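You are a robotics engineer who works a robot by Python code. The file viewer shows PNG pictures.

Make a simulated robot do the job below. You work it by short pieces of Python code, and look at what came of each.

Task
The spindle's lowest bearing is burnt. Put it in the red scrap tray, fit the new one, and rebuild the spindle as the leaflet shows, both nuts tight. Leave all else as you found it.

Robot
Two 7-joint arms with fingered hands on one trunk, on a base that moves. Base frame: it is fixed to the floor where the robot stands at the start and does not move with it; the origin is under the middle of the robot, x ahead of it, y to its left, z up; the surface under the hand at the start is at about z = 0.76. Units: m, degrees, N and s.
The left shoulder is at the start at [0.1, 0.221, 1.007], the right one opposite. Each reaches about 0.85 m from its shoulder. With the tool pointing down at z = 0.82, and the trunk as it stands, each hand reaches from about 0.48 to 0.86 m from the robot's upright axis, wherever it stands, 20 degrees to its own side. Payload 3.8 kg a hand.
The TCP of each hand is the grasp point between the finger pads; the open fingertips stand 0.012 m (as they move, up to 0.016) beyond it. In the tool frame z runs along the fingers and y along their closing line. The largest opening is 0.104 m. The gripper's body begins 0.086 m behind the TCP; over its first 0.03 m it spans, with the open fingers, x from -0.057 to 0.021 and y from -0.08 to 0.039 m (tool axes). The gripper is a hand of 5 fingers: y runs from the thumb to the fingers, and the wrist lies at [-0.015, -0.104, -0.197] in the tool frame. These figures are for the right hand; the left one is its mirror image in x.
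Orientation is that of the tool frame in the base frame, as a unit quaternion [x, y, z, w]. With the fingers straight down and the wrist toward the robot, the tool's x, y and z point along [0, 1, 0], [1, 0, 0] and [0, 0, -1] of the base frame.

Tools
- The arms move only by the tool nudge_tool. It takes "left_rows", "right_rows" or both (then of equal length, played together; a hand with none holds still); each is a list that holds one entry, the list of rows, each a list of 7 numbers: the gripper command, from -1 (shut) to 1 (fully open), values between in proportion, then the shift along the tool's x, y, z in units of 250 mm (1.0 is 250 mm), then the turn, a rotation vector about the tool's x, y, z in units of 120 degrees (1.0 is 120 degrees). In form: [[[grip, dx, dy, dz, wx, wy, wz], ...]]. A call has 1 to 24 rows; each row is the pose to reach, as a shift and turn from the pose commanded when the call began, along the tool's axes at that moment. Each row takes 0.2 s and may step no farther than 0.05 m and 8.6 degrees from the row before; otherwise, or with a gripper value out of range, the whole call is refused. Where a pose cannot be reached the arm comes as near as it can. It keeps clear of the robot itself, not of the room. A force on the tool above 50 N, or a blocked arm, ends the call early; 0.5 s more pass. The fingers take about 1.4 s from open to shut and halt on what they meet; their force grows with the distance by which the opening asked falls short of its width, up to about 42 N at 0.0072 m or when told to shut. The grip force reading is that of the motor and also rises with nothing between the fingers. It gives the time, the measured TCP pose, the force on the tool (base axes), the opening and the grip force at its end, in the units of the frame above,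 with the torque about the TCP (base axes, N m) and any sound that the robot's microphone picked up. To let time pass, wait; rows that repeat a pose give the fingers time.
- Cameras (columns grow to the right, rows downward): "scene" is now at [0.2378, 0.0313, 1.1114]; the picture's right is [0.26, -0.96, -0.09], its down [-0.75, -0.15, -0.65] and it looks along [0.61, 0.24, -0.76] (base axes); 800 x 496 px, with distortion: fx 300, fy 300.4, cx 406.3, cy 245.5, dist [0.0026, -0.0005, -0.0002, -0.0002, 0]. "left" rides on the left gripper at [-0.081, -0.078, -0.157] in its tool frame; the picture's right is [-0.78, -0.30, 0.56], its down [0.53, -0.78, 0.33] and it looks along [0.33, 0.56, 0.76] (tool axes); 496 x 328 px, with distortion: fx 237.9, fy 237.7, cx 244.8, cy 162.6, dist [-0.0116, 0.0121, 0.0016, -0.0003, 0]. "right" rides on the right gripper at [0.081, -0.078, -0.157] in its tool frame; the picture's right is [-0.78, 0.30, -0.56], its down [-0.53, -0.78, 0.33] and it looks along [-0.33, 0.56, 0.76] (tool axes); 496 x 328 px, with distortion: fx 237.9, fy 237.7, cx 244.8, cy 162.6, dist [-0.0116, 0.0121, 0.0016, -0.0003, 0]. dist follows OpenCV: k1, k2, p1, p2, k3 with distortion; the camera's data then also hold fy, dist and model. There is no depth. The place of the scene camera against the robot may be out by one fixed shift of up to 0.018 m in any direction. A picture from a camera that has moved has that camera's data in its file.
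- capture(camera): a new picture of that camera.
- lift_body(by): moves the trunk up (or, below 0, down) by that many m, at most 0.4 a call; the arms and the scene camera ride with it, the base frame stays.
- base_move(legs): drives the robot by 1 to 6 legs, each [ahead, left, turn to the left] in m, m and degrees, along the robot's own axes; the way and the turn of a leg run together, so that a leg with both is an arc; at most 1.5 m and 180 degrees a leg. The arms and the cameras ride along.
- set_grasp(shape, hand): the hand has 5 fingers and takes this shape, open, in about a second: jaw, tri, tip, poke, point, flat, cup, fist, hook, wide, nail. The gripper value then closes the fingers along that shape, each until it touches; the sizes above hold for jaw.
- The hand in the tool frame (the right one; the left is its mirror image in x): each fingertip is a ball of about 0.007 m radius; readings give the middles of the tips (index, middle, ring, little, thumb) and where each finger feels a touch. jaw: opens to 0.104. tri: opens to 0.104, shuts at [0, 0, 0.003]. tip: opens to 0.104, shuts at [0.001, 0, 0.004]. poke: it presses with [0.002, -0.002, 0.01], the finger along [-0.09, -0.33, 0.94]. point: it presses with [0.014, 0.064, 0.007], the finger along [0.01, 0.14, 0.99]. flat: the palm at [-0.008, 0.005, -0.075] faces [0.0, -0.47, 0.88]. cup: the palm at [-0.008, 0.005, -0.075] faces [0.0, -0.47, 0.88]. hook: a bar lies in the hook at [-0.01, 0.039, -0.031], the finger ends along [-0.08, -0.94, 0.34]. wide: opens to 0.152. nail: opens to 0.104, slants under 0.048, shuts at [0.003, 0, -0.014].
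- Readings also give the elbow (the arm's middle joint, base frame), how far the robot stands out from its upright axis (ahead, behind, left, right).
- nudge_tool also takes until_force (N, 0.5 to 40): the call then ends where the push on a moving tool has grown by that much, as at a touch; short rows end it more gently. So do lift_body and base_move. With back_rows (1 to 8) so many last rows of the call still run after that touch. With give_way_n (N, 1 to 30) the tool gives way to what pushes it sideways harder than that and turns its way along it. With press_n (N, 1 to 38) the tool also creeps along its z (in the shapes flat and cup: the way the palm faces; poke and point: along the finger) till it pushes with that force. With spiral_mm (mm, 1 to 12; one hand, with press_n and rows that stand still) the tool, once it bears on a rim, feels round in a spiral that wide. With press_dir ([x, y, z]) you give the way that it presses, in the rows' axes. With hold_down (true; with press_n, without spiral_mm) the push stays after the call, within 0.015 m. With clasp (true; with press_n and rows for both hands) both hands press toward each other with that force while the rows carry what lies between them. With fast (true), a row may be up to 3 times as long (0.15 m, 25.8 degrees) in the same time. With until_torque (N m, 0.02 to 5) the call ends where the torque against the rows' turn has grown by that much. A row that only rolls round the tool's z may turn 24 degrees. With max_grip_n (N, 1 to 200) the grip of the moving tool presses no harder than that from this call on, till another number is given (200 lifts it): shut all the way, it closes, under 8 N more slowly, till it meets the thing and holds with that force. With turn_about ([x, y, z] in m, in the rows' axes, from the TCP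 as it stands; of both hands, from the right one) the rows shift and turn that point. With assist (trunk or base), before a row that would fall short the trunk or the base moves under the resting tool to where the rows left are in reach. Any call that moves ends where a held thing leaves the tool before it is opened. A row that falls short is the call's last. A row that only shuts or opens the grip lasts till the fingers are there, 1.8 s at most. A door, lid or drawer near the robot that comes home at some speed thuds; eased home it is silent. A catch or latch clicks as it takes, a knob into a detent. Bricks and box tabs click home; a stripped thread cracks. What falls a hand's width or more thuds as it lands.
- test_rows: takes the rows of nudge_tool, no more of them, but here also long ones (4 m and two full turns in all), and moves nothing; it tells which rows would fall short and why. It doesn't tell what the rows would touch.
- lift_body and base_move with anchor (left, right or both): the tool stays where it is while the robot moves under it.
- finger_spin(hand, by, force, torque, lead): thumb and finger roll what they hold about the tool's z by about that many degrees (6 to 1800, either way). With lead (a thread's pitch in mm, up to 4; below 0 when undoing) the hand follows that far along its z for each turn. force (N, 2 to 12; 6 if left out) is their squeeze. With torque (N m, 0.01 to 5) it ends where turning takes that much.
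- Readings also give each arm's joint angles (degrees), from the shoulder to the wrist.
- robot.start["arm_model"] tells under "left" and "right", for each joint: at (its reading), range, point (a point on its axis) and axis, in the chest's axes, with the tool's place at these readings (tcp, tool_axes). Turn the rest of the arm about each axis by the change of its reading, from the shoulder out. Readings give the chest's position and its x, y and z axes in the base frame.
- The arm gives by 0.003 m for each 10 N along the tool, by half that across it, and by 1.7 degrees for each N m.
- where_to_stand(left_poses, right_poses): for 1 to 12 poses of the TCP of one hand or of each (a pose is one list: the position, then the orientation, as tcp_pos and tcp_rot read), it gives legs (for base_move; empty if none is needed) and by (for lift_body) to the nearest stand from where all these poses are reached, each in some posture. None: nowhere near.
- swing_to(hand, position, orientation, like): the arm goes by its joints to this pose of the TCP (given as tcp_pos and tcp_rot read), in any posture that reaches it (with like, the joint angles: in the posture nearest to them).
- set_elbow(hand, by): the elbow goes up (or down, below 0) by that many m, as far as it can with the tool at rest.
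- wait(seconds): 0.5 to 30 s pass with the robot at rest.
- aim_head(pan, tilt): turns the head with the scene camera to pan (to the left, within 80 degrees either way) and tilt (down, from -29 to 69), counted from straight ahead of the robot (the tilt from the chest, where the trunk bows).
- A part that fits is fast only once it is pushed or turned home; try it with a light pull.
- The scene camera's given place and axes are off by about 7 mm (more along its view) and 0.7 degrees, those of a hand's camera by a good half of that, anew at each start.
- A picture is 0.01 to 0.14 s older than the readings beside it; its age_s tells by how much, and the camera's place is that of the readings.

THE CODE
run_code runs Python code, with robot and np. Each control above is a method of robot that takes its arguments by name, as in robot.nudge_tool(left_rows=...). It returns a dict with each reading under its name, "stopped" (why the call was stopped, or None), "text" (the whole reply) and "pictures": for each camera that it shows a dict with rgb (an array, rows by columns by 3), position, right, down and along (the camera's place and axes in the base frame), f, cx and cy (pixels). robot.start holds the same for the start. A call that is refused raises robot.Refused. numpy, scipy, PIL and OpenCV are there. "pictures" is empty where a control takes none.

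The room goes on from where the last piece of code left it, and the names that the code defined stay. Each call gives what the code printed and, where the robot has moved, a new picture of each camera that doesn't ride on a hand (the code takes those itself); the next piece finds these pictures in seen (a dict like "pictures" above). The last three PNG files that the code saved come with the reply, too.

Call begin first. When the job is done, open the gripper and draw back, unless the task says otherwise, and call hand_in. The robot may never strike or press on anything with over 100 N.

Request:
begin()

```text
The code runs in /workdir/runs/start0.
clock: 0.0
left_tcp_pos: [0.3441, 0.4049, 1.0901]
left_tcp_rot: [0.708, 0.707, 0.001, 0.0]
left_force: [0.3, 0.2, 0.3]
left_moment: [0.0, -0.01, -0.01]
left_opening: 0.1035
left_grasp_force: 0.0
left_shape: jaw
left_fingertips: [[-0.0059, 0.058, 0.0024], [0.0115, 0.059, 0.0041], [0.0284, 0.0595, 0.0005], [0.0429, 0.0571, -0.0193], [0.0004, -0.0585, 0.0014]]
left_joint angles: [-1.5, 83.8, 83.9, 118.0, 100.2, -115.2, 24.2]
left_elbow: [0.1003, 0.5148, 1.0045]
right_tcp_pos: [0.4966, 0.0811, 1.0944]
right_tcp_rot: [0.707, 0.707, 0.0, 0.0]
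right_force: [0.7, -0.5, 0.7]
right_moment: [-0.03, 0.02, 0.01]
right_opening: 0.1034
right_grasp_force: 0.1
right_shape: jaw
right_fingertips: [[0.0058, 0.0582, 0.0036], [-0.0111, 0.0588, 0.0035], [-0.0278, 0.0587, -0.0004], [-0.0426, 0.057, -0.0186], [-0.0002, -0.0592, 0.0019]]
right_joint angles: [130.8, 4.7, -64.4, 84.1, -108.2, 111.8, -107.4]
right_elbow: [0.3691, -0.2166, 1.1272]
trunk travel left (down, up): [-0.105, 0.352]
robot x, y, heading: [0.0002, -0.0017, -0.0]
stands out: [0.574, 0.316, 0.577, 0.301]
chest position: [0.0619, 0.0012, 1.0193]
chest axes: [[0.9485, 0.0, -0.3167], [0.0, 1.0, -0.0001], [0.3167, 0.0001, 0.9485]]
head pan, tilt: [16.2, 31.8]
at 0 s; pictures: scene
```

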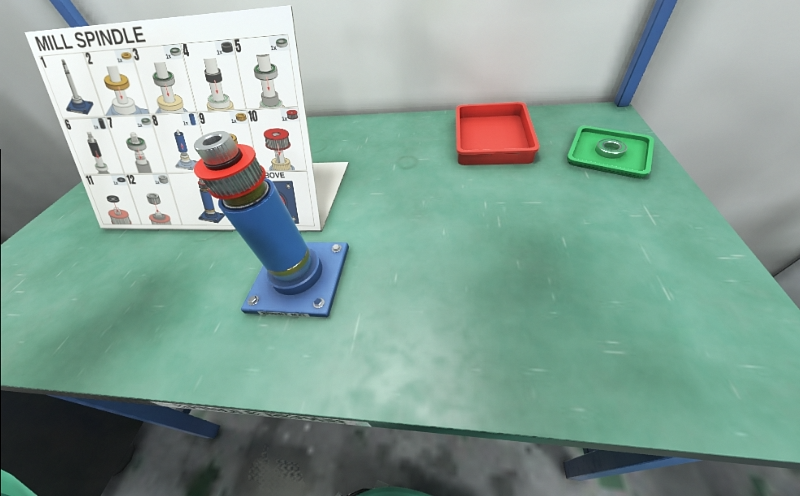

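```python
import numpy as np, cv2, json
from PIL import Image
print(robot.start.keys())
print(robot.start['arm_model'])
p=robot.start['pictures']['scene']
print({k:v for k,v in p.items() if k!='rgb'})
im=Image.fromarray(p['rgb']).crop((10,0,370,330)).resize((1440,1320),Image.LANCZOS); im.save('a.png')
for c in ['left','right']:
    r=robot.capture(camera=c)
    print(r.keys())
    Image.fromarray(r['pictures'][c]['rgb']).save(c+'.png')
    print({k:v for k,v in r['pictures'][c].items() if k!='rgb'})
```

```text
dict_keys(['stopped', 'text', 'clock', 'left_tcp_pos', 'left_tcp_rot', 'left_force', 'left_moment', 'left_opening', 'left_grasp_force', 'left_shape', 'left_fingertips', 'left_joint angles', 'left_elbow', 'right_tcp_pos', 'right_tcp_rot', 'right_force', 'right_moment', 'right_opening', 'right_grasp_force', 'right_shape', 'right_fingertips', 'right_joint angles', 'right_elbow', 'trunk travel left (down, up)', 'robot x, y, heading', 'stands out', 'chest position', 'chest axes', 'head pan, tilt', 'pictures', 'arm_model'])
{'left': {'at': [-1.5, 83.76, 83.93, 118.03, 100.19, -115.17, 24.23], 'range': [[-66.0, 170.0], [-23.0, 147.0], [-147.0, 147.0], [2.0, 144.0], [-164.0, 164.0], [-115.0, 115.0], [-172.0, 172.0]], 'point': [[0.0396, 0.1519, 0.0002], [0.0396, 0.221, 0.0002], [0.0394, 0.308, -0.0093], [0.0427, 0.5144, -0.0023], [0.0567, 0.5029, 0.1052], [0.0828, 0.4199, 0.3106], [0.1282, 0.4199, 0.2794]], 'axis': [[0.0, -1.0, -0.0001], [0.9997, 0.0, -0.0259], [0.0029, -0.9941, 0.1085], [0.9914, -0.0114, -0.1307], [-0.1172, 0.3719, -0.9209], [-0.2335, -0.9116, -0.3384], [-0.8238, 0.0006, 0.5669]], 'slides': [False, False, False, False, False, False, False], 'tcp': [0.2444, 0.4048, 0.1566], 'tool_axes': [[0.0009, 1.0, 0.0003], [0.9485, -0.001, 0.3168], [0.3168, 0.0, -0.9485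]]}, 'right': {'at': [130.85, 4.66, -64.4, 84.11, -108.24, 111.82, -107.41], 'range': [[-66.0, 170.0], [-23.0, 147.0], [-147.0, 147.0], [2.0, 144.0], [-164.0, 164.0], [-115.0, 115.0], [-172.0, 172.0]], 'point': [[0.0396, -0.1522, 0.0002], [0.0396, -0.2212, 0.0001], [0.1057, -0.2284, 0.0573], [0.253, -0.2184, 0.2017], [0.2603, -0.1306, 0.2659], [0.2271, 0.067, 0.3639], [0.2724, 0.067, 0.3327]], 'axis': [[0.0, -1.0, -0.0001], [0.6542, 0.0001, -0.7563], [0.7538, -0.0814, 0.6521], [-0.6166, -0.4307, 0.659], [-0.1487, 0.8857, 0.4397], [-0.5412, 0.2993, -0.7858], [0.8236, 0.0002, -0.5672]], 'slides': [False, False, False, False, False, False, False], 'tcp': [0.3886, 0.082, 0.2099], 'tool_axes': [[-0.0001, 1.0, 0.0001], [0.9486, 0.0001, 0.3164], [0.3164, 0.0001, -0.9486]]}}
{'position': array([0.2378, 0.0313, 1.1114]), 'right': array([ 0.2642, -0.9604, -0.0881]), 'down': array([-0.7489, -0.1467, -0.6463]), 'along': array([ 0.6078,  0.2367, -0.758 ]), 'f': 300.0, 'cx': 406.3, 'cy': 245.5, 'fy': 300.4, 'dist': array([ 0.0026, -0.0005, -0.0002, -0.0002,  0.    ]), 'model': 'radial', 'age_s': 0.032}
dict_keys(['stopped', 'text', 'taken', 'pictures'])
{'position': array([0.2658, 0.3225, 1.2482]), 'right': array([-0.2972, -0.7759, -0.5565]), 'down': array([-0.7763,  0.5358, -0.3323]), 'along': array([ 0.5559,  0.3331, -0.7615]), 'f': 237.9, 'cx': 244.8, 'cy': 162.6, 'fy': 237.7, 'dist': array([-0.0116,  0.0121,  0.0016, -0.0003,  0.    ]), 'model': 'radial', 'age_s': 0.046}
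dict_keys(['stopped', 'text', 'taken', 'pictures'])
{'position': array([0.4188, 0.1622, 1.2525]), 'right': array([ 0.2972, -0.7771,  0.5548]), 'down': array([-0.7774, -0.5343, -0.3319]), 'along': array([ 0.5543, -0.3328, -0.7628]), 'f': 237.9, 'cx': 244.8, 'cy': 162.6, 'fy': 237.7, 'dist': array([-0.0116,  0.0121,  0.0016, -0.0003,  0.    ]), 'model': 'radial', 'age_s': 0.032}
at 0 s; pictures: a.png, left.png, right.png
```

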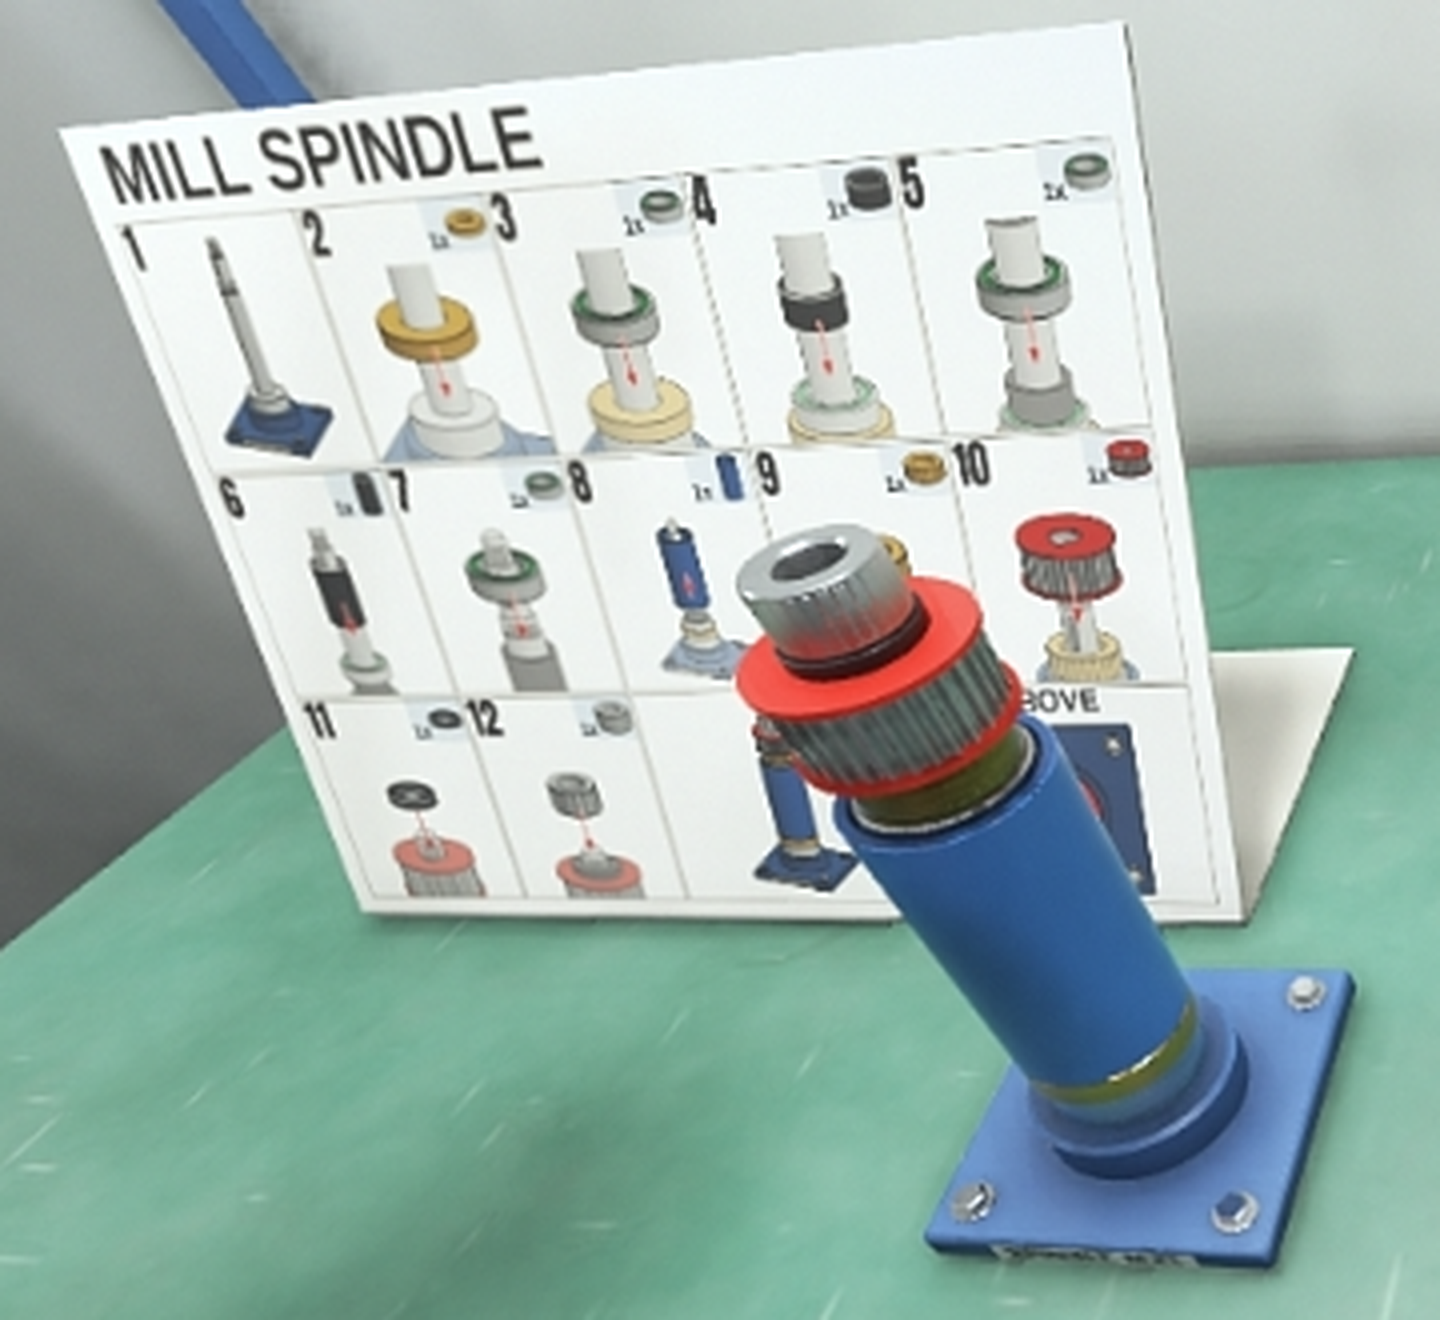

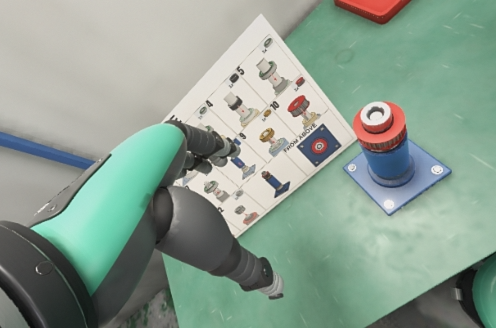

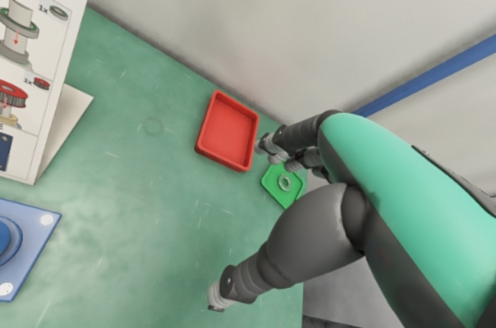

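```python
from scipy.spatial.transform import Rotation as Rot
np.set_printoptions(precision=4,suppress=True,linewidth=160)
def Kof(p): return np.array([[p['f'],0,p['cx']],[0,p.get('fy',p['f']),p['cy']],[0,0,1.]])
def Rof(p):
    M=np.array([p['right'],p['down'],p['along']],float).T
    U,_,Vt=np.linalg.svd(M); return U@Vt
def ray(p,uv):
    q=cv2.undistortPoints(np.array([[uv]],float),Kof(p),np.array(p['dist'],float))[0,0]
    d=Rof(p)@np.array([q[0],q[1],1.]); return np.array(p['position'],float),d/np.linalg.norm(d)
def onz(p,uv,z):
    o,d=ray(p,uv); return o+d*(z-o[2])/d[2]
def proj(p,X):
    X=np.atleast_2d(np.array(X,float)); Xc=(X-p['position'])@Rof(p)
    uv,_=cv2.projectPoints(Xc,np.zeros(3),np.zeros(3),Kof(p),np.array(p['dist'],float)); return uv[:,0,:]
def tri(lst):
    A=np.zeros((3,3));b=np.zeros(3);rs=[]
    for p,uv in lst:
        o,d=ray(p,uv);M=np.eye(3)-np.outer(d,d);A+=M;b+=M@o;rs.append((o,M))
    X=np.linalg.solve(A,b); return X,[np.linalg.norm(M@(X-o)) for o,M in rs]
def cap(c): return robot.capture(camera=c)['pictures'][c]
def crop(p,box,s=4,name='a.png',marks=None):
    x0,y0,x1,y1=[int(v) for v in box]
    im=np.array(Image.fromarray(p['rgb']).crop((x0,y0,x1,y1)).resize(((x1-x0)*s,(y1-y0)*s),Image.BICUBIC))
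    if marks is not None:
        for m in marks:
            cv2.circle(im,(int(round((m[0]-x0+.5)*s-.5)),int(round((m[1]-y0+.5)*s-.5))),1,(255,0,255),-1)
    if name: Image.fromarray(im).save(name)
    return im
S0=robot.start['pictures']['scene']; L0=cap('left'); R0=cap('right')
print('top',tri([(S0,(214,141)),(L0,(375,112))]))
print('bolt',tri([(S0,(336,248)),(L0,(437,170)) ]))
print('bolt',tri([(S0,(318,302)),(L0,(437,170)) ]))
print('bolt',tri([(S0,(253,300)),(L0,(389,205)) ]))
print('bolt',tri([(S0,(336,248)),(R0,(47,219)) ]))
print('bearing',tri([(S0,(611,147)),(R0,(285,182)) ]))
for n,uv in dict(base=(295,272),redtray=(496,140),green=(611,152),leafL=(101,228),leafR=(320,230),leafB=(348,163),e1=(0,388),e2=(799,464),bk=(620,105),bk2=(320,117),rt=(799,310)).items(): print(n,onz(S0,uv,0.76))
crop(S0,(440,80,680,200),6,'a.png')
crop(L0,(160,10,470,250),4,'b.png')
```

```text
top (array([0.4164, 0.2663, 0.986 ]), [np.float64(0.003245092850789965), np.float64(0.0032450928507899964)])
bolt (array([0.3959, 0.2094, 0.8409]), [np.float64(0.036671818459787536), np.float64(0.036671818459787696)])
bolt (array([0.3794, 0.2165, 0.7906]), [np.float64(0.004454909596174968), np.float64(0.004454909596174937)])
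bolt (array([0.3644, 0.3044, 0.7879]), [np.float64(0.004546954005538322), np.float64(0.0045469540055384835)])
bolt (array([0.4628, 0.2257, 0.8003]), [np.float64(0.001869619143497349), np.float64(0.0018696191434972908)])
bearing (array([ 0.765 , -0.1601,  0.8044]), [np.float64(0.0036110726089425733), np.float64(0.0036110726089427217)])
base [0.4371 0.2918 0.76  ]
redtray [0.8363 0.032  0.76  ]
green [ 0.8189 -0.1807  0.76  ]
leafL [0.4511 0.7105 0.76  ]
leafR [0.5244 0.2928 0.76  ]
leafB [0.713  0.3204 0.76  ]
e1 [0.1995 0.5754 0.76  ]
e2 [ 0.3449 -0.263   0.76  ]
bk [ 1.0133 -0.2247  0.76  ]
bk2 [0.8935 0.4742 0.76  ]
rt [ 0.513  -0.3331  0.76  ]
at 0 s; pictures: a.png, b.png
```

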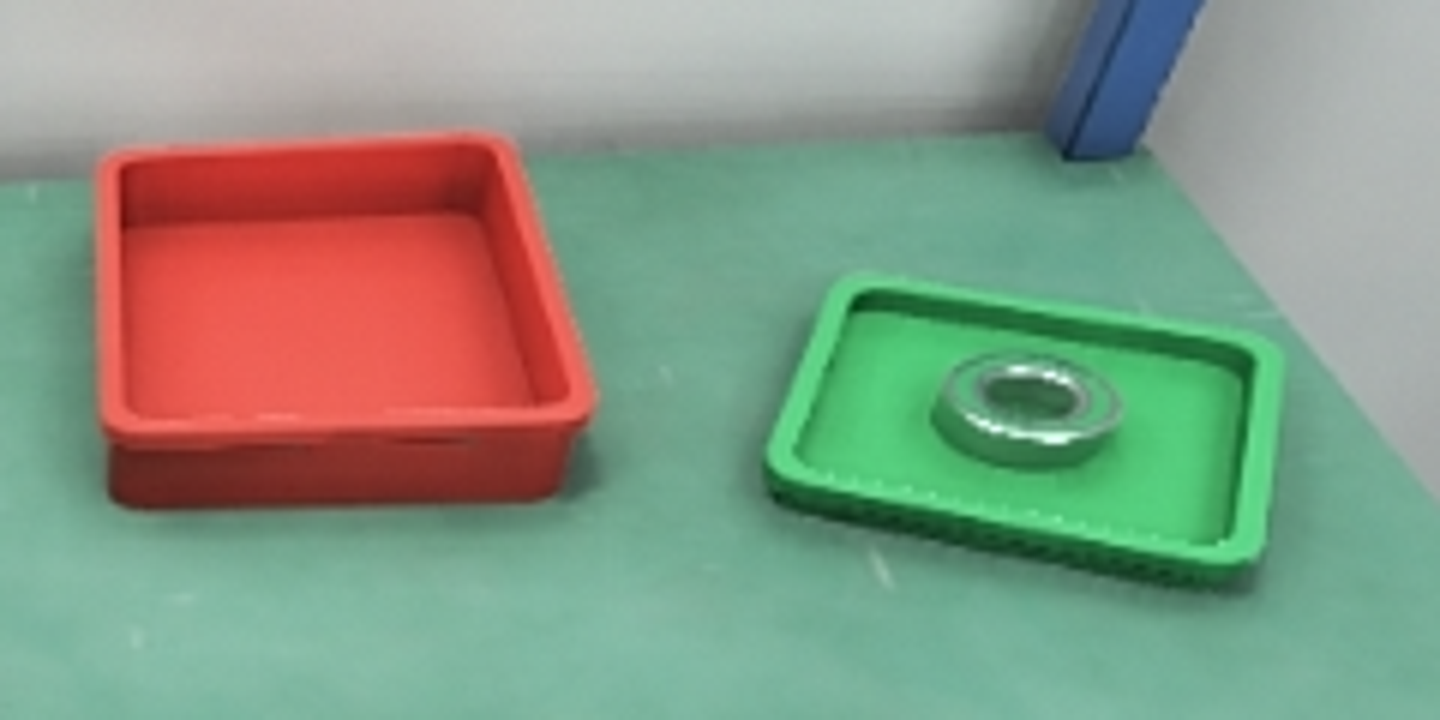

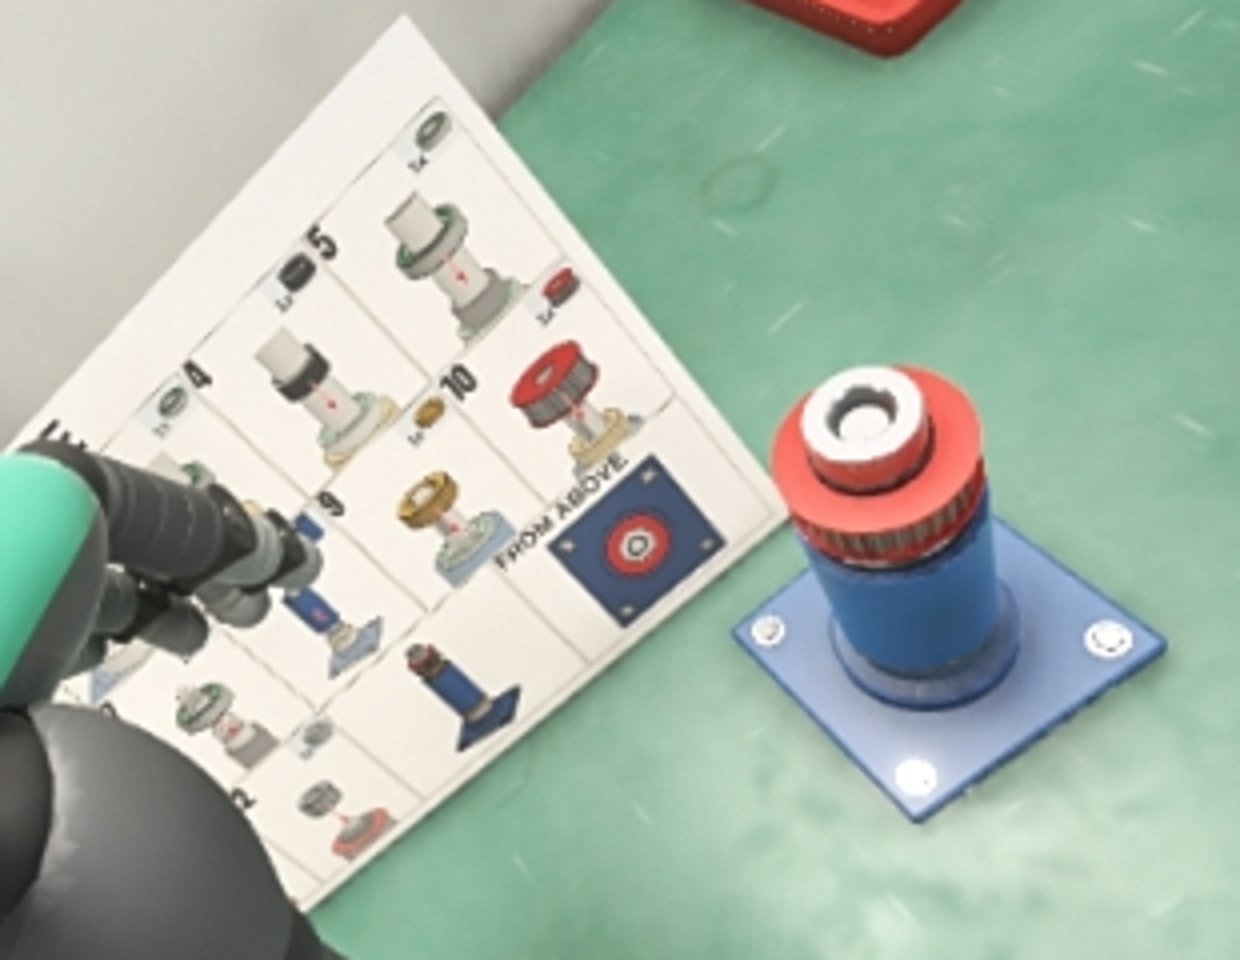

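```python
import time
r=robot.aim_head(pan=48,tilt=15)
print(r['text'])
S1=cap('scene')
crop(S1,(200,60,620,440),3,'a.png')
```

```text
clock: 1.4
left_tcp_pos: [0.344, 0.4049, 1.0901]
left_tcp_rot: [0.708, 0.707, 0.001, 0.0]
left_force: [-0.9, 0.2, 0.6]
left_moment: [0.0, -0.01, 0.01]
left_opening: 0.1035
left_grasp_force: 0.0
left_shape: jaw
left_fingertips: [[-0.0059, 0.058, 0.0024], [0.0115, 0.059, 0.0041], [0.0284, 0.0595, 0.0005], [0.0429, 0.0571, -0.0193], [0.0004, -0.0585, 0.0014]]
left_joint angles: [-1.5, 83.8, 83.9, 118.0, 100.2, -115.2, 24.2]
left_elbow: [0.1003, 0.5148, 1.0045]
right_tcp_pos: [0.4965, 0.0811, 1.0945]
right_tcp_rot: [0.707, 0.707, 0.0, 0.0]
right_force: [-0.1, 0.7, 0.1]
right_moment: [-0.01, -0.01, 0.01]
right_opening: 0.1034
right_grasp_force: 0.1
right_shape: jaw
right_fingertips: [[0.0058, 0.0582, 0.0036], [-0.0111, 0.0588, 0.0035], [-0.0278, 0.0587, -0.0004], [-0.0426, 0.057, -0.0186], [-0.0002, -0.0592, 0.0019]]
right_joint angles: [130.8, 4.7, -64.4, 84.1, -108.2, 111.8, -107.4]
right_elbow: [0.3691, -0.2166, 1.1272]
trunk travel left (down, up): [-0.105, 0.352]
robot x, y, heading: [0.0002, -0.0017, -0.0]
stands out: [0.574, 0.316, 0.577, 0.301]
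chest position: [0.0619, 0.0012, 1.0193]
chest axes: [[0.9485, 0.0, -0.3167], [0.0, 1.0, -0.0001], [0.3167, 0.0001, 0.9485]]
head pan, tilt: [48.0, 15.0]
at 1 s; pictures: scene, a.png
```

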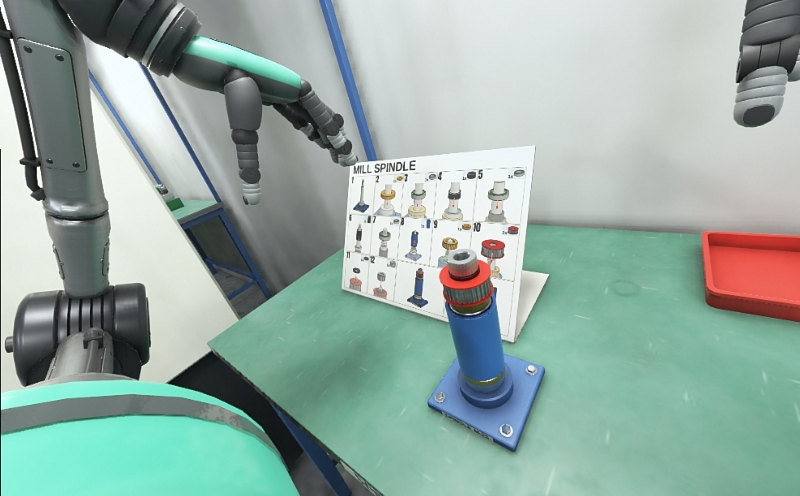

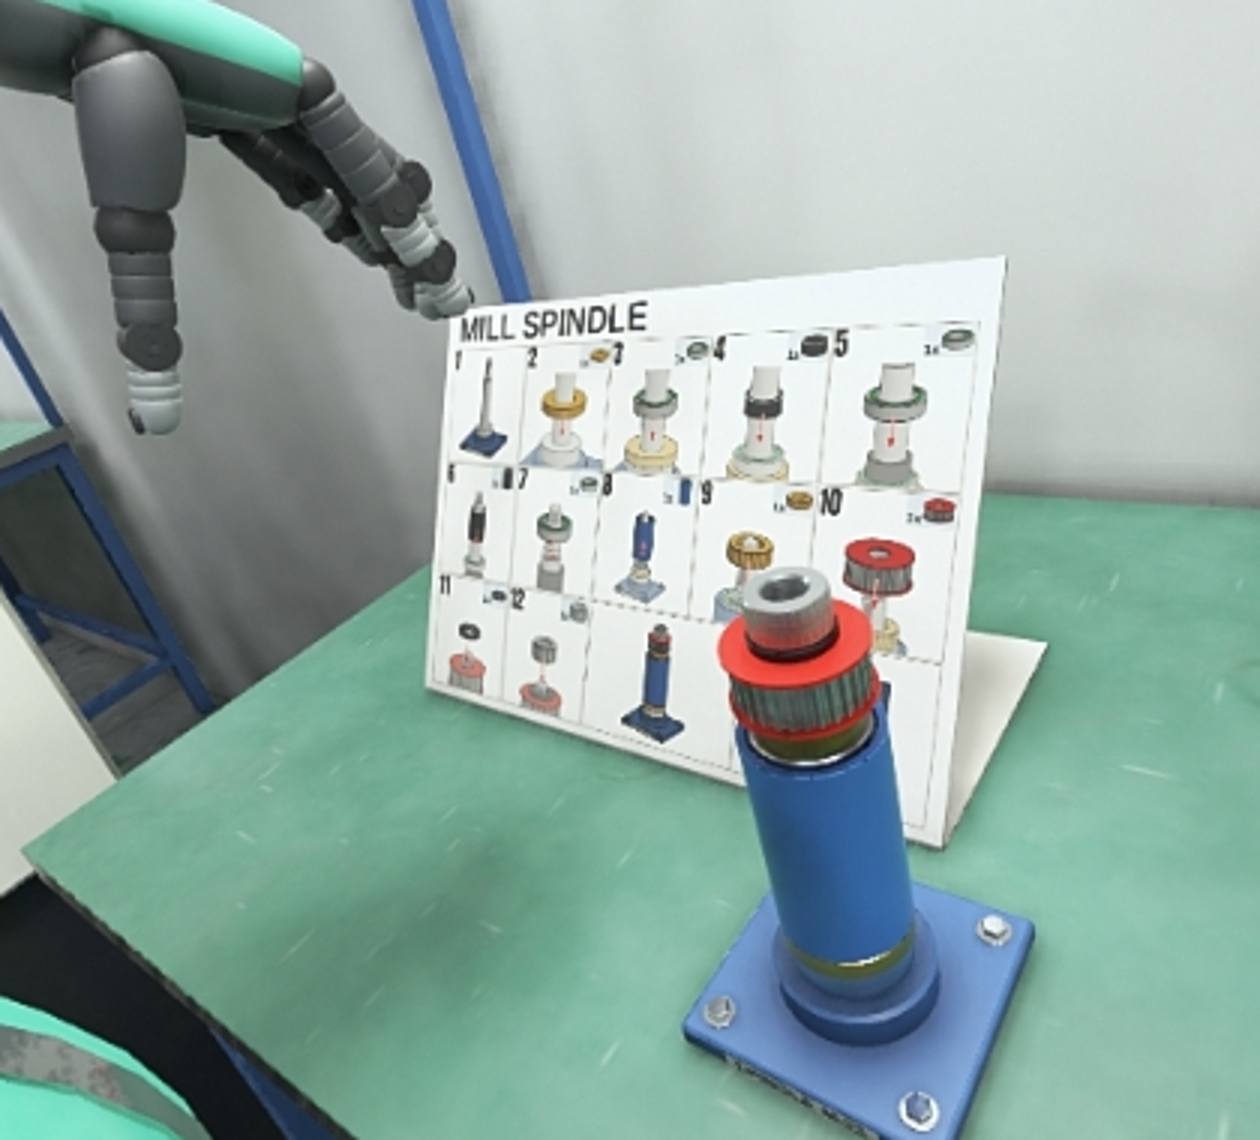

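```python
ST={}
def upd(r):
    for k,v in r.items():
        if k not in('pictures',): ST[k]=v
    return r
upd(r)
G={'left':1.0,'right':1.0}
def pose(h): return np.array(ST[h+'_tcp_pos'],float),Rot.from_quat(ST[h+'_tcp_rot']).as_matrix()
def rep(h,r=None,tips=False):
    p,R=pose(h)
    s=f"{h} t={ST['clock']} p={p} q={ST[h+'_tcp_rot']} F={ST[h+'_force']} M={ST[h+'_moment']} open={ST[h+'_opening']} gf={ST[h+'_grasp_force']}"
    if r is not None:
        if r.get('stopped'): s+=f" STOP={r['stopped']}"
        ex=[l for l in r['text'].split('\n') if not any(l.startswith(k) for k in ['clock','left_tcp','right_tcp','left_force','right_force','left_moment','right_moment','left_opening','right_opening','left_grasp_force','right_grasp_force','left_shape','right_shape','left_fingertips','right_fingertips','left_joint','right_joint','left_elbow','right_elbow','trunk travel','robot x','stands out','chest ','head pan'])]
        if ex: s+='\n   '+' | '.join(ex)
    if tips: s+=f"\n   tips={ST[h+'_fingertips']} J={ST[h+'_joint angles']}"
    print(s)
def mkrows(h,pos,R=None,g=None,step=0.02,astep=6.0,frm=None):
    p0,R0_=frm if frm is not None else pose(h)
    if R is None: R=R0_
    if g is None: g=G[h]
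    d=R0_.T@(np.array(pos,float)-p0); w=Rot.from_matrix(R0_.T@R).as_rotvec(degrees=True)
    n=int(max(1,np.ceil(np.linalg.norm(d)/step),np.ceil(np.linalg.norm(w)/astep)))
    return [[float(g),*map(float,d*k/n/0.25),*map(float,w*k/n/120)] for k in range(1,n+1)]
def goto(h,pos,R=None,g=None,step=0.02,astep=6.0,quiet=False,**kw):
    if R is None: R=pose(h)[1]
    if g is not None: G[h]=g
    for it in range(30):
        rows=mkrows(h,pos,R,G[h],step,astep)
        last=len(rows)<=24
        r=upd(robot.nudge_tool(**{h+'_rows':[rows[:24]]},**kw))
        if r['stopped'] or last: break
    if not quiet or r['stopped']: rep(h,r)
    return r
def test(h,pos,R=None,frm=None):
    rows=mkrows(h,pos,R,None,0.04,8)
    if len(rows)>24:
        f=rows[-1]; rows=[[f[0]]+[v*k/24 for v in f[1:]] for k in range(1,25)]
    return robot.test_rows(**{h+'_rows':[rows]})['text']
def Rz(a): return Rot.from_euler('z',a,degrees=True).as_matrix()
def Ry(a): return Rot.from_euler('y',a,degrees=True).as_matrix()
def Rx(a): return Rot.from_euler('x',a,degrees=True).as_matrix()
RD=np.array([[0,1,0],[1,0,0],[0,0,-1.]]).T
def quat(R): return [float(v) for v in Rot.from_matrix(R).as_quat()]
print('leaf TR',tri([(S0,(291,6)),(L0,(261,14)),(S1,(535,145))]))
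print('leaf BR',tri([(S0,(320,230)),(L0,(357,138)),(S1,(514,342))]))
print('leaf BR',tri([(S0,(320,230)),(R0,(33,184)),(S1,(514,342))]))
print('leaf back',tri([(S0,(348,163)),(R0,(94,97)),(S1,(549,275))]))
for z in (0.76,0.775):
  print(onz(S0,(101,228),z),onz(S1,(342,289),z),onz(S1,(208,344),z))
print(test('right',[0.45,0.15,1.1],RD))
```

```text
leaf TR (array([0.6448, 0.3   , 1.0345]), [np.float64(0.0021028195785553075), np.float64(0.004649210430059953), np.float64(0.00493077165088395)])
leaf BR (array([0.5061, 0.2781, 0.7808]), [np.float64(0.001495055957608854), np.float64(0.0057473390142497496), np.float64(0.004405311591726001)])
leaf BR (array([0.4993, 0.2716, 0.7927]), [np.float64(0.0025043212104062526), np.float64(0.0026474995721870054), np.float64(0.002335468368960439)])
leaf back (array([0.6864, 0.3041, 0.7824]), [np.float64(0.0022442592855346174), np.float64(0.0006604448387232539), np.float64(0.002572634752934676)])
[0.4511 0.7105 0.76  ] [0.455  0.7104 0.76  ] [0.1621 0.8326 0.76  ]
[0.442  0.6815 0.775 ] [0.4461 0.6866 0.775 ] [0.1644 0.8041 0.775 ]
every row is in reach
right fingertips at the last pose, as now bent (base frame): [[0.509, 0.157, 1.098], [0.51, 0.14, 1.097], [0.51, 0.123, 1.101], [0.508, 0.108, 1.12], [0.392, 0.151, 1.099]]
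at 1 s; pictures: scene
```

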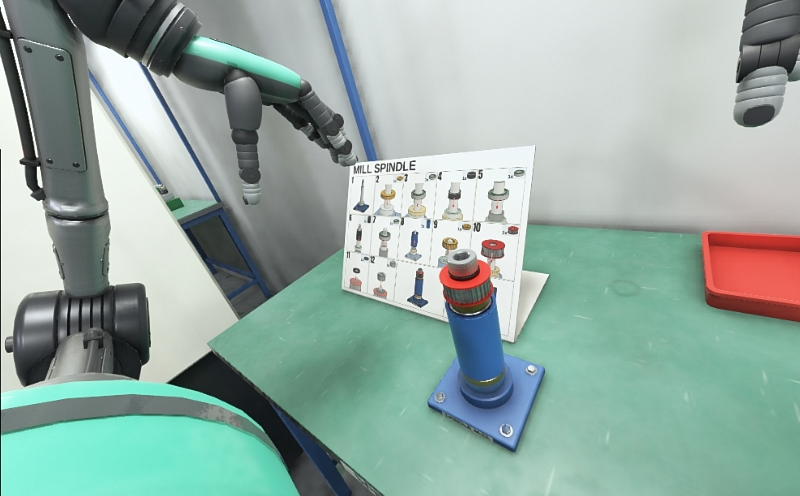

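```python
upd(robot.aim_head(pan=12,tilt=-5))
ims=[]
for sh in ['tip','tri','nail']:
    r=upd(robot.set_grasp(shape=sh,hand='right'))
    print(sh)
    for g in [1.0,0.2,-0.2,-0.5]:
        r=upd(robot.nudge_tool(right_rows=[[[g,0,0,0,0,0,0]]]))
        print(g,ST['right_opening'],ST['right_fingertips'])
        if g==-0.2:
            p=cap('scene'); ims.append(p['rgb'][0:330,200:650])
print(r['text']); print(r['pictures'].keys())
Image.fromarray(np.hstack(ims)).save('a.png')
```

```text
tip
1.0 0.104 [[0.0008, 0.0589, 0.0014], [-0.0091, -0.0044, -0.0475], [-0.0258, -0.0071, -0.0551], [-0.0373, -0.0085, -0.0619], [0.0004, -0.0608, 0.0025]]
0.2 0.064 [[-0.0001, 0.0388, 0.0042], [-0.0084, -0.0037, -0.0472], [-0.0249, -0.0075, -0.0561], [-0.0373, -0.0085, -0.0619], [0.0002, -0.0394, 0.0032]]
-0.2 0.04 [[0.0002, 0.0283, 0.004], [-0.0087, -0.0035, -0.0474], [-0.0263, -0.0066, -0.0549], [-0.0363, -0.008, -0.0614], [0.0012, -0.0291, 0.0039]]
-0.5 0.0211 [[0.0007, 0.0153, 0.0033], [-0.0094, -0.0042, -0.048], [-0.0246, -0.0064, -0.0559], [-0.0373, -0.0078, -0.0617], [-0.0002, -0.0181, 0.0031]]
tri
1.0 0.1025 [[0.0087, 0.0542, 0.0044], [-0.009, 0.0595, 0.0036], [-0.0246, -0.0076, -0.0552], [-0.0373, -0.0078, -0.0617], [0.0008, -0.0586, 0.0023]]
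0.2 0.0622 [[0.0093, 0.0376, 0.0039], [-0.0099, 0.0381, 0.0044], [-0.0246, -0.0076, -0.0552], [-0.0356, -0.0078, -0.0616], [0.0006, -0.0377, 0.0026]]
-0.2 0.0412 [[0.008, 0.0281, 0.0035], [-0.0094, 0.0279, 0.004], [-0.0246, -0.0076, -0.0552], [-0.0364, -0.0076, -0.063], [-0.0001, -0.0281, 0.0034]]
-0.5 0.0226 [[0.0079, 0.0177, 0.0036], [-0.009, 0.0173, 0.0022], [-0.0254, -0.0072, -0.0556], [-0.036, -0.0083, -0.0625], [-0.0001, -0.015, 0.0008]]
nail
1.0 0.0924 [[0.0001, 0.0578, 0.0023], [-0.0083, -0.0038, -0.0468], [-0.0254, -0.0072, -0.0556], [-0.0372, -0.0076, -0.062], [-0.0003, -0.0594, 0.002]]
0.2 0.0638 [[0.0013, 0.0288, -0.0037], [-0.0086, -0.004, -0.0485], [-0.0254, -0.0072, -0.0556], [-0.0361, -0.0075, -0.0633], [0.0013, -0.0293, -0.0027]]
-0.2 0.0421 [[0.0013, 0.0275, -0.0143], [-0.0093, -0.0037, -0.047], [-0.0253, -0.0065, -0.0552], [-0.0362, -0.0082, -0.0619], [0.0005, -0.0293, -0.0146]]
-0.5 0.0237 [[0.0033, 0.0163, -0.015], [-0.0091, -0.004, -0.0477], [-0.0253, -0.0065, -0.0556], [-0.0368, -0.0089, -0.062], [0.0022, -0.0182, -0.0159]]
clock: 18.3
left_tcp_pos: [0.3441, 0.4049, 1.0901]
left_tcp_rot: [0.708, 0.707, 0.001, 0.0]
left_force: [-0.4, 0.4, 0.3]
left_mean force: [0.25, -0.02, 0.06]
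left_moment: [-0.01, 0.0, 0.02]
left_opening: 0.1035
left_grasp_force: 0.0
left_shape: jaw
left_fingertips: [[-0.0059, 0.058, 0.0024], [0.0115, 0.059, 0.0041], [0.0284, 0.0595, 0.0005], [0.0429, 0.0571, -0.0193], [0.0004, -0.0585, 0.0014]]
left_joint angles: [-1.5, 83.8, 83.9, 118.0, 100.2, -115.2, 24.2]
left_elbow: [0.1003, 0.5148, 1.0045]
right_tcp_pos: [0.4966, 0.0811, 1.0944]
right_tcp_rot: [0.707, 0.707, 0.0, 0.0]
right_force: [0.3, 0.6, 0.4]
right_mean force: [-0.03, -0.03, 0.08]
right_moment: [0.02, 0.02, -0.02]
right_opening: 0.0237
right_grasp_force: 0.1
right_shape: nail
right_fingertips: [[0.0033, 0.0163, -0.015], [-0.0091, -0.004, -0.0477], [-0.0253, -0.0065, -0.0556], [-0.0368, -0.0089, -0.062], [0.0022, -0.0182, -0.0159]]
right_joint angles: [130.8, 4.7, -64.4, 84.1, -108.2, 111.8, -107.4]
right_elbow: [0.3691, -0.2166, 1.1272]
right joints allow a turn about the tool's z of: [50.0, -60.0]
trunk travel left (down, up): [-0.105, 0.352]
robot x, y, heading: [0.0002, -0.0017, -0.0]
stands out: [0.558, 0.316, 0.577, 0.301]
chest position: [0.0619, 0.0012, 1.0193]
chest axes: [[0.9485, 0.0, -0.3167], [0.0, 1.0, -0.0001], [0.3167, 0.0001, 0.9485]]
head pan, tilt: [11.9, -5.0]
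dict_keys([])
at 18 s; pictures: scene, a.png
```

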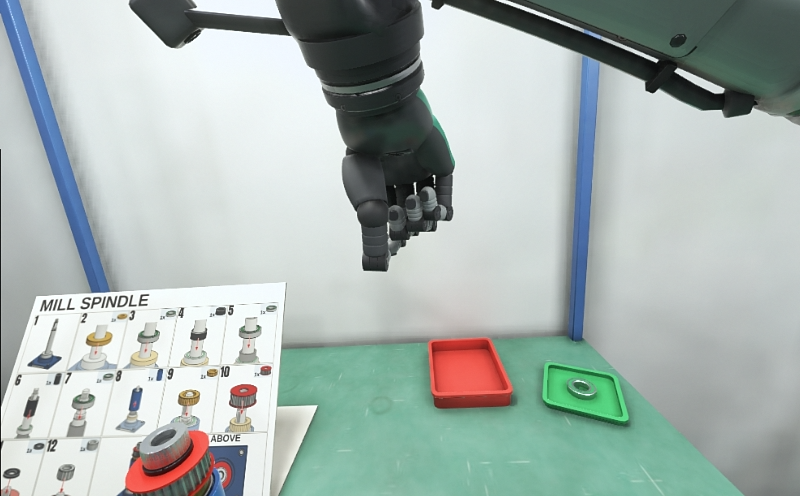

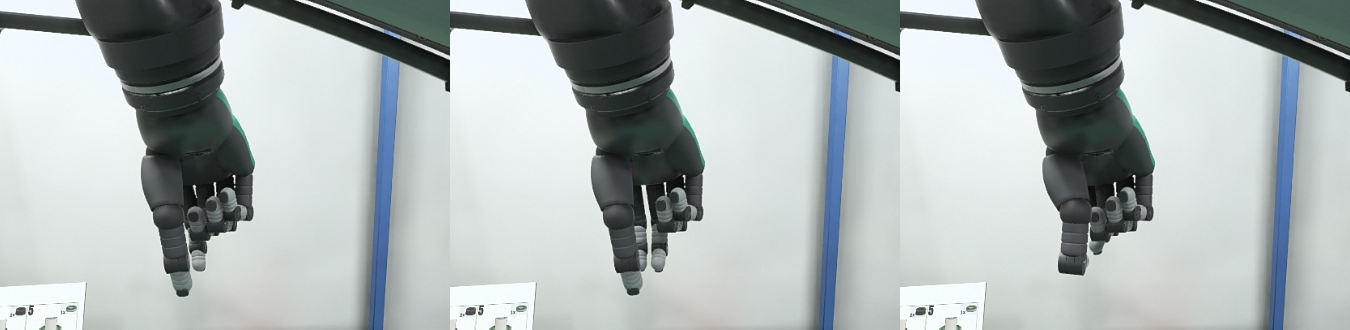

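```python
upd(robot.set_grasp(shape='tip',hand='right')); G['right']=1.0
r=upd(robot.lift_body(by=0.10)); print(r['text'])
upd(robot.aim_head(pan=25,tilt=35))
AM=robot.start['arm_model']
def fk(h,q,chest=None):
    m=AM[h]; R=np.eye(3); t=np.zeros(3); pts=[]
    for i in range(7):
        a=np.array(m['axis'][i]);a=a/np.linalg.norm(a); p=np.array(m['point'][i])
        pts.append(R@p+t)
        Ri=Rot.from_rotvec(a*np.radians(q[i]-m['at'][i])).as_matrix()
        t=R@(p-Ri@p)+t; R=R@Ri
    P=R@np.array(m['tcp'])+t; Rt=R@np.array(m['tool_axes']).T
    cp,cR=chest if chest is not None else (np.array(ST['chest position']),np.array(ST['chest axes']).T)
    return cp+cR@P,cR@Rt,[cp+cR@x for x in pts]
from scipy.optimize import least_squares
def ik(h,pos,R,q0=None,chest=None):
    rg=np.array(AM[h]['range']); mid=rg.mean(1); half=(rg[:,1]-rg[:,0])/2
    if q0 is None: q0=ST[h+'_joint angles']
    q0=np.clip(q0,rg[:,0]+.1,rg[:,1]-.1)
    def f(q):
        P,Rt,_=fk(h,q,chest); U,_,Vt=np.linalg.svd(Rt)
        return np.r_[(P-pos)*1000,Rot.from_matrix(R.T@U@Vt).as_rotvec()*300,((q-mid)/half)**3*0.5]
    s=least_squares(f,q0,bounds=(rg[:,0],rg[:,1]))
    return s.x,np.linalg.norm(s.fun[:6]),fk(h,s.x,chest)[2]
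def RT(yaw,tilt=0,h='right'):
    # top-down, yawed; then the hand leans to its little-finger side
    return Rz(yaw)@RD@Ry(tilt if h=='right' else -tilt)
print(RT(0,35))
print(fk('right',ST['right_joint angles'])[0],pose('right')[0])
for yaw in (30,50,70,90):
  for tilt,zs in((0,(0.96,1.1)),(35,(0.82,1.02))):
    for z in zs:
        q,e,pts=ik('right',np.array([0.416,0.266,z]),RT(yaw,tilt)); print(yaw,tilt,z,np.round(q),round(e,1),pts[3],pts[5])
```

```text
clock: 20.9
left_tcp_pos: [0.3442, 0.4053, 1.1867]
left_tcp_rot: [0.708, 0.707, 0.0, 0.0]
left_force: [-0.1, -0.8, 0.0]
left_moment: [-0.03, 0.0, 0.01]
left_opening: 0.1035
left_grasp_force: 0.1
left_shape: jaw
left_fingertips: [[-0.0059, 0.058, 0.0024], [0.0115, 0.059, 0.0041], [0.0284, 0.0595, 0.0005], [0.0429, 0.0571, -0.0193], [0.0004, -0.0585, 0.0014]]
left_joint angles: [21.1, 82.7, 46.6, 117.0, 93.7, -111.6, 23.3]
left_elbow: [0.0829, 0.5146, 1.1127]
right_tcp_pos: [0.4979, 0.0823, 1.1936]
right_tcp_rot: [0.707, 0.707, -0.002, 0.001]
right_force: [-0.2, 0.0, -0.6]
right_moment: [0.01, 0.0, -0.03]
right_opening: 0.0985
right_grasp_force: 0.2
right_shape: tip
right_fingertips: [[-0.0003, 0.058, 0.0022], [-0.0089, -0.0035, -0.0474], [-0.0247, -0.0074, -0.0549], [-0.0372, -0.0077, -0.0608], [-0.0003, -0.0585, 0.0021]]
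right_joint angles: [128.0, 6.9, -77.4, 78.7, -100.6, 99.6, -110.1]
right_elbow: [0.3099, -0.229, 1.271]
trunk travel left (down, up): [-0.205, 0.252]
robot x, y, heading: [0.0002, -0.0017, -0.0]
stands out: [0.566, 0.316, 0.579, 0.301]
chest position: [0.0188, 0.0001, 1.131]
chest axes: [[0.986, -0.0001, -0.1668], [0.0, 1.0, -0.0002], [0.1668, 0.0002, 0.986]]
head pan, tilt: [11.9, -5.0]
[[ 0.      1.      0.    ]
 [ 0.8192  0.      0.5736]
 [ 0.5736  0.     -0.8192]]
[0.4954 0.0811 1.195 ] [0.4967 0.0821 1.1943]
30 0 0.96 [ 113.  -13.  -96.   82. -111.   69. -107.] 0.0 [ 0.3262 -0.1269  1.1887] [0.333  0.2008 1.1572]
30 0 1.1 [ 129.  -14.  -88.   73.  -93.   74. -118.] 0.0 [ 0.2955 -0.1247  1.2639] [0.333  0.2008 1.2972]
30 35 0.82 [  80.    4.  -95.   87. -132.   37. -101.] 0.0 [ 0.3313 -0.2151  1.0238] [0.3882 0.1052 0.9729]
30 35 1.02 [ 107.    6.  -89.   93. -105.   46. -101.] 0.0 [ 0.3471 -0.2213  1.162 ] [0.3882 0.1052 1.1729]
50 0 0.96 [ 111.   -8.  -95.   84. -105.   58. -130.] 0.0 [ 0.3355 -0.1513  1.1794] [0.3603 0.1763 1.1572]
50 0 1.1 [ 125.   -9.  -85.   74.  -89.   67. -140.] 0.0 [ 0.3115 -0.1455  1.2475] [0.3603 0.1763 1.2972]
50 35 0.82 [  78.    1.  -90.   74.  -93.   37. -153.] 0.0 [ 0.3288 -0.1992  1.0193] [0.4449 0.1054 0.9729]
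50 35 1.02 [  98.    3.  -80.   81.  -84.   51. -142.] 0.0 [ 0.3489 -0.2055  1.1224] [0.4449 0.1054 1.1729]
70 0 0.96 [ 107.   -6.  -92.   80.  -94.   53. -160.] 0.0 [ 0.3411 -0.1622  1.1603] [0.3943 0.1627 1.1572]
70 0 1.1 [ 118.   -9.  -81.   71.  -82.   66. -167.] 0.0 [ 0.3236 -0.1498  1.2213] [0.3943 0.1627 1.2972]
70 35 0.82 [  74.   -3.  -81.   70.  -90.   51. -172.] 43.4 [ 0.3199 -0.1793  1.0042] [0.4556 0.1205 0.9916]
70 35 1.02 [  84.  -11.  -57.   63.  -90.   75. -172.] 4.3 [ 0.3309 -0.1402  1.0631] [0.4939 0.1236 1.1739]
90 0 0.96 [ 108.   -3.  -93.   86.  -90.   49. -172.] 49.9 [ 0.343  -0.1752  1.1645] [0.3797 0.1517 1.1509]
90 0 1.1 [ 109.   -6.  -73.   81.  -90.   69. -172.] 62.4 [ 0.3379 -0.1648  1.1827] [0.3713 0.1462 1.2858]
90 35 0.82 [  78.   -3.  -83.   75.  -90.   57. -172.] 120.4 [ 0.3262 -0.1764  1.02  ] [0.4267 0.1372 1.0194]
90 35 1.02 [  82.  -12.  -55.   69.  -90.   84. -172.] 83.0 [ 0.3283 -0.1362  1.0571] [0.4673 0.1302 1.1918]
at 22 s; pictures: scene
```

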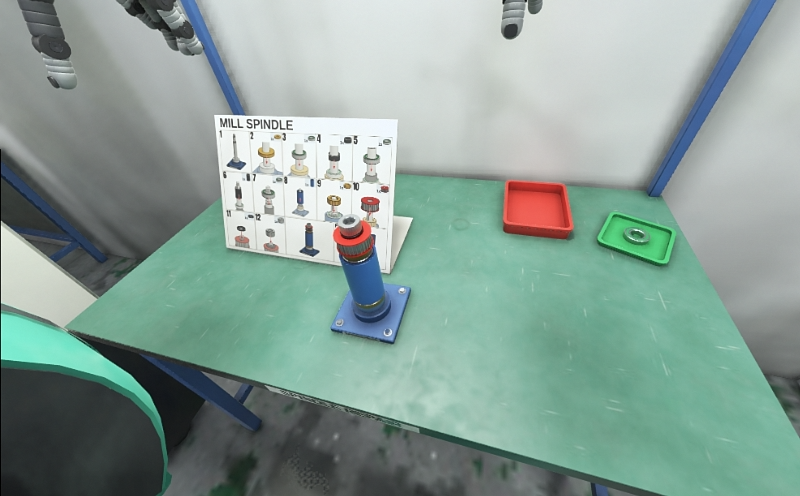

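```python
CAM={'left':dict(p=np.array([-0.081,-0.078,-0.157])),'right':dict(p=np.array([0.081,-0.078,-0.157]))}
for h,pic in(('left',L0),('right',R0)):
    Rt=Rot.from_quat(robot.start[h+'_tcp_rot']).as_matrix(); pt=np.array(robot.start[h+'_tcp_pos'])
    CAM[h]['R']=Rt.T@Rof(pic); CAM[h]['p']=Rt.T@(pic['position']-pt); print(h,CAM[h])
def lookpose(h,target,az,el,dist,uv,roll):
    # tool pose so that target is seen at pixel uv from direction az/el, camera rolled by roll
    d=np.array([np.cos(np.radians(el))*np.cos(np.radians(az)),np.cos(np.radians(el))*np.sin(np.radians(az)),-np.sin(np.radians(el))])
    c=np.array(target)-dist*d
    rt=np.cross(d,[0,0,1.]);rt/=np.linalg.norm(rt);dn=np.cross(d,rt)
    W=np.array([rt,dn,d]).T@Rz(roll)
    v=np.array([(uv[0]-244.8)/237.9,(uv[1]-162.6)/237.7,1]);v/=np.linalg.norm(v)
    Q=Rot.align_vectors([[0,0,1.]],[v])[0].as_matrix()
    Rc=W@Q; Rt=Rc@CAM[h]['R'].T
    return c-Rt@CAM[h]['p'],Rt
for az in(-30,-45,-60):
  for roll in(-30,0,30,60):
    P,R=lookpose('left',[0.416,0.266,0.96],az,20,0.23,(370,150),roll)
    q,e,pts=ik('left',P,R); print(az,roll,P,np.round(q),round(e,1),'elbow',pts[3],'wrist',pts[5])
```

```text
left {'p': array([-0.0823, -0.078 , -0.1583]), 'R': array([[-0.7771,  0.5342,  0.3329],
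       [-0.2969, -0.7775,  0.5544],
       [ 0.5549,  0.332 ,  0.7628]])}
right {'p': array([ 0.0811, -0.0778, -0.1581]), 'R': array([[-0.7771, -0.5343, -0.3327],
       [ 0.2972, -0.7774,  0.5543],
       [-0.5549,  0.3319,  0.7629]])}
-30 -30 [0.3678 0.3559 0.9035] [-27.   9.  49. 135.  84. -56.   9.] 0.0 elbow [-0.0983  0.2859  0.8841] wrist [0.1754 0.4442 0.9761]
-30 0 [0.3961 0.379  0.9391] [-18.  15.  51. 130.  90. -59. -19.] 0.0 elbow [-0.0552  0.3171  0.8712] wrist [0.2033 0.4728 1.003 ]
-30 30 [0.4162 0.3797 0.9861] [-11.  21.  52. 129.  95. -62. -43.] 0.0 elbow [-0.0202  0.3477  0.8719] wrist [0.226  0.482  1.0445]
-30 60 [0.4227 0.3577 1.0318] [ -8.  27.  51. 132.  99. -65. -65.] 0.0 elbow [0.0005 0.3742 0.8814] wrist [0.2375 0.4691 1.0895]
-45 -30 [0.3927 0.3653 0.9035] [-17.  21.  47. 120.  95. -67.   0.] 0.0 elbow [-0.0448  0.3462  0.8798] wrist [0.2298 0.5004 0.9761]
-45 0 [0.426  0.3803 0.9391] [ -9.  27.  46. 115. 101. -68. -27.] 0.0 elbow [-0.0029  0.3719  0.8807] wrist [0.2641 0.5209 1.003 ]
-45 30 [0.4456 0.3758 0.9861] [ -2.  32.  45. 113. 106. -70. -52.] 0.0 elbow [0.0289 0.3932 0.8894] wrist [0.2884 0.5238 1.0445]
-45 60 [0.4462 0.3528 1.0318] [  1.  36.  44. 117. 111. -74. -74.] 0.0 elbow [0.0448 0.4095 0.901 ] wrist [0.2961 0.5084 1.0895]
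-60 -30 [0.4192 0.368  0.9035] [ -9.  35.  39. 104. 106. -74.  -9.] 0.0 elbow [0.0063 0.4043 0.9019] wrist [0.2968 0.5406 0.9761]
-60 0 [0.4553 0.3738 0.9391] [  2.  39.  35.  99. 111. -76. -36.] 0.0 elbow [0.0511 0.416  0.9064] wrist [0.3352 0.5515 1.003 ]
-60 30 [0.473  0.3643 0.9861] [ 10.  41.  32.  98. 116. -79. -60.] 0.0 elbow [0.0818 0.4255 0.9168] wrist [0.3594 0.548  1.0445]
-60 60 [0.4677 0.3421 1.0318] [ 13.  44.  31. 102. 121. -83. -83.] 0.0 elbow [0.0931 0.4341 0.9275] wrist [0.3629 0.5311 1.0895]
at 22 s; pictures: none, as the robot has not moved
```

```python
LN=np.cross(np.array([0.442,0.68,0.776])-[0.503,0.276,0.778],np.array([0.645,0.30,1.035])-[0.503,0.276,0.778]);LN/=np.linalg.norm(LN);LN*=np.sign(LN[2]);print(LN)
def dleaf(P): return float((np.array(P)-[0.503,0.276,0.778])@LN)
CAL=[]
def shot(c,tag=''):
    p=cap(c); p['cam']=c; p['tag']=tag
    if c!='scene': p['tcp']=pose(c)
    else: p['head']=(list(ST['head pan, tilt']),list(ST['chest position']),ST['chest axes'])
    CAL.append(p); return p
upd(robot.set_grasp(shape='fist',hand='left'))
shot('left');shot('right');shot('scene')
R=Rz(-10)@Ry(-35)@RD
print(test('left',[0.43,0.47,1.08],R),dleaf([0.43,0.47,1.08]))
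goto('left',[0.43,0.47,1.08],R); rep('left',tips=True)
p=shot('left'); crop(p,(0,0,496,328),3,'a.png')
```

```text
[-0.863  -0.1279  0.4888]
every row is in reach
left fingertips at the last pose, as now bent (base frame): [[0.394, 0.47, 1.124], [0.395, 0.486, 1.122], [0.395, 0.501, 1.121], [0.395, 0.515, 1.125], [0.433, 0.448, 1.108]] 0.1857971748963482
left t=26.1 p=[0.431  0.4714 1.0796] q=[0.73, 0.614, 0.192, 0.233] F=[0.4, -0.1, -0.6] M=[0.05, 0.02, -0.03] open=0.0 gf=0.1
   left joints allow a turn about the tool's z of: [130.0, -160.0]
left t=26.1 p=[0.431  0.4714 1.0796] q=[0.73, 0.614, 0.192, 0.233] F=[0.4, -0.1, -0.6] M=[0.05, 0.02, -0.03] open=0.0 gf=0.1
   tips=[[-0.0046, -0.0051, -0.057], [0.0097, -0.007, -0.0567], [0.0254, -0.01, -0.0618], [0.0368, -0.01, -0.0679], [-0.0203, 0.0185, -0.0198]] J=[12.1, 37.6, 55.8, 122.0, 74.1, -83.8, -17.7]
at 26 s; pictures: scene, a.png
```

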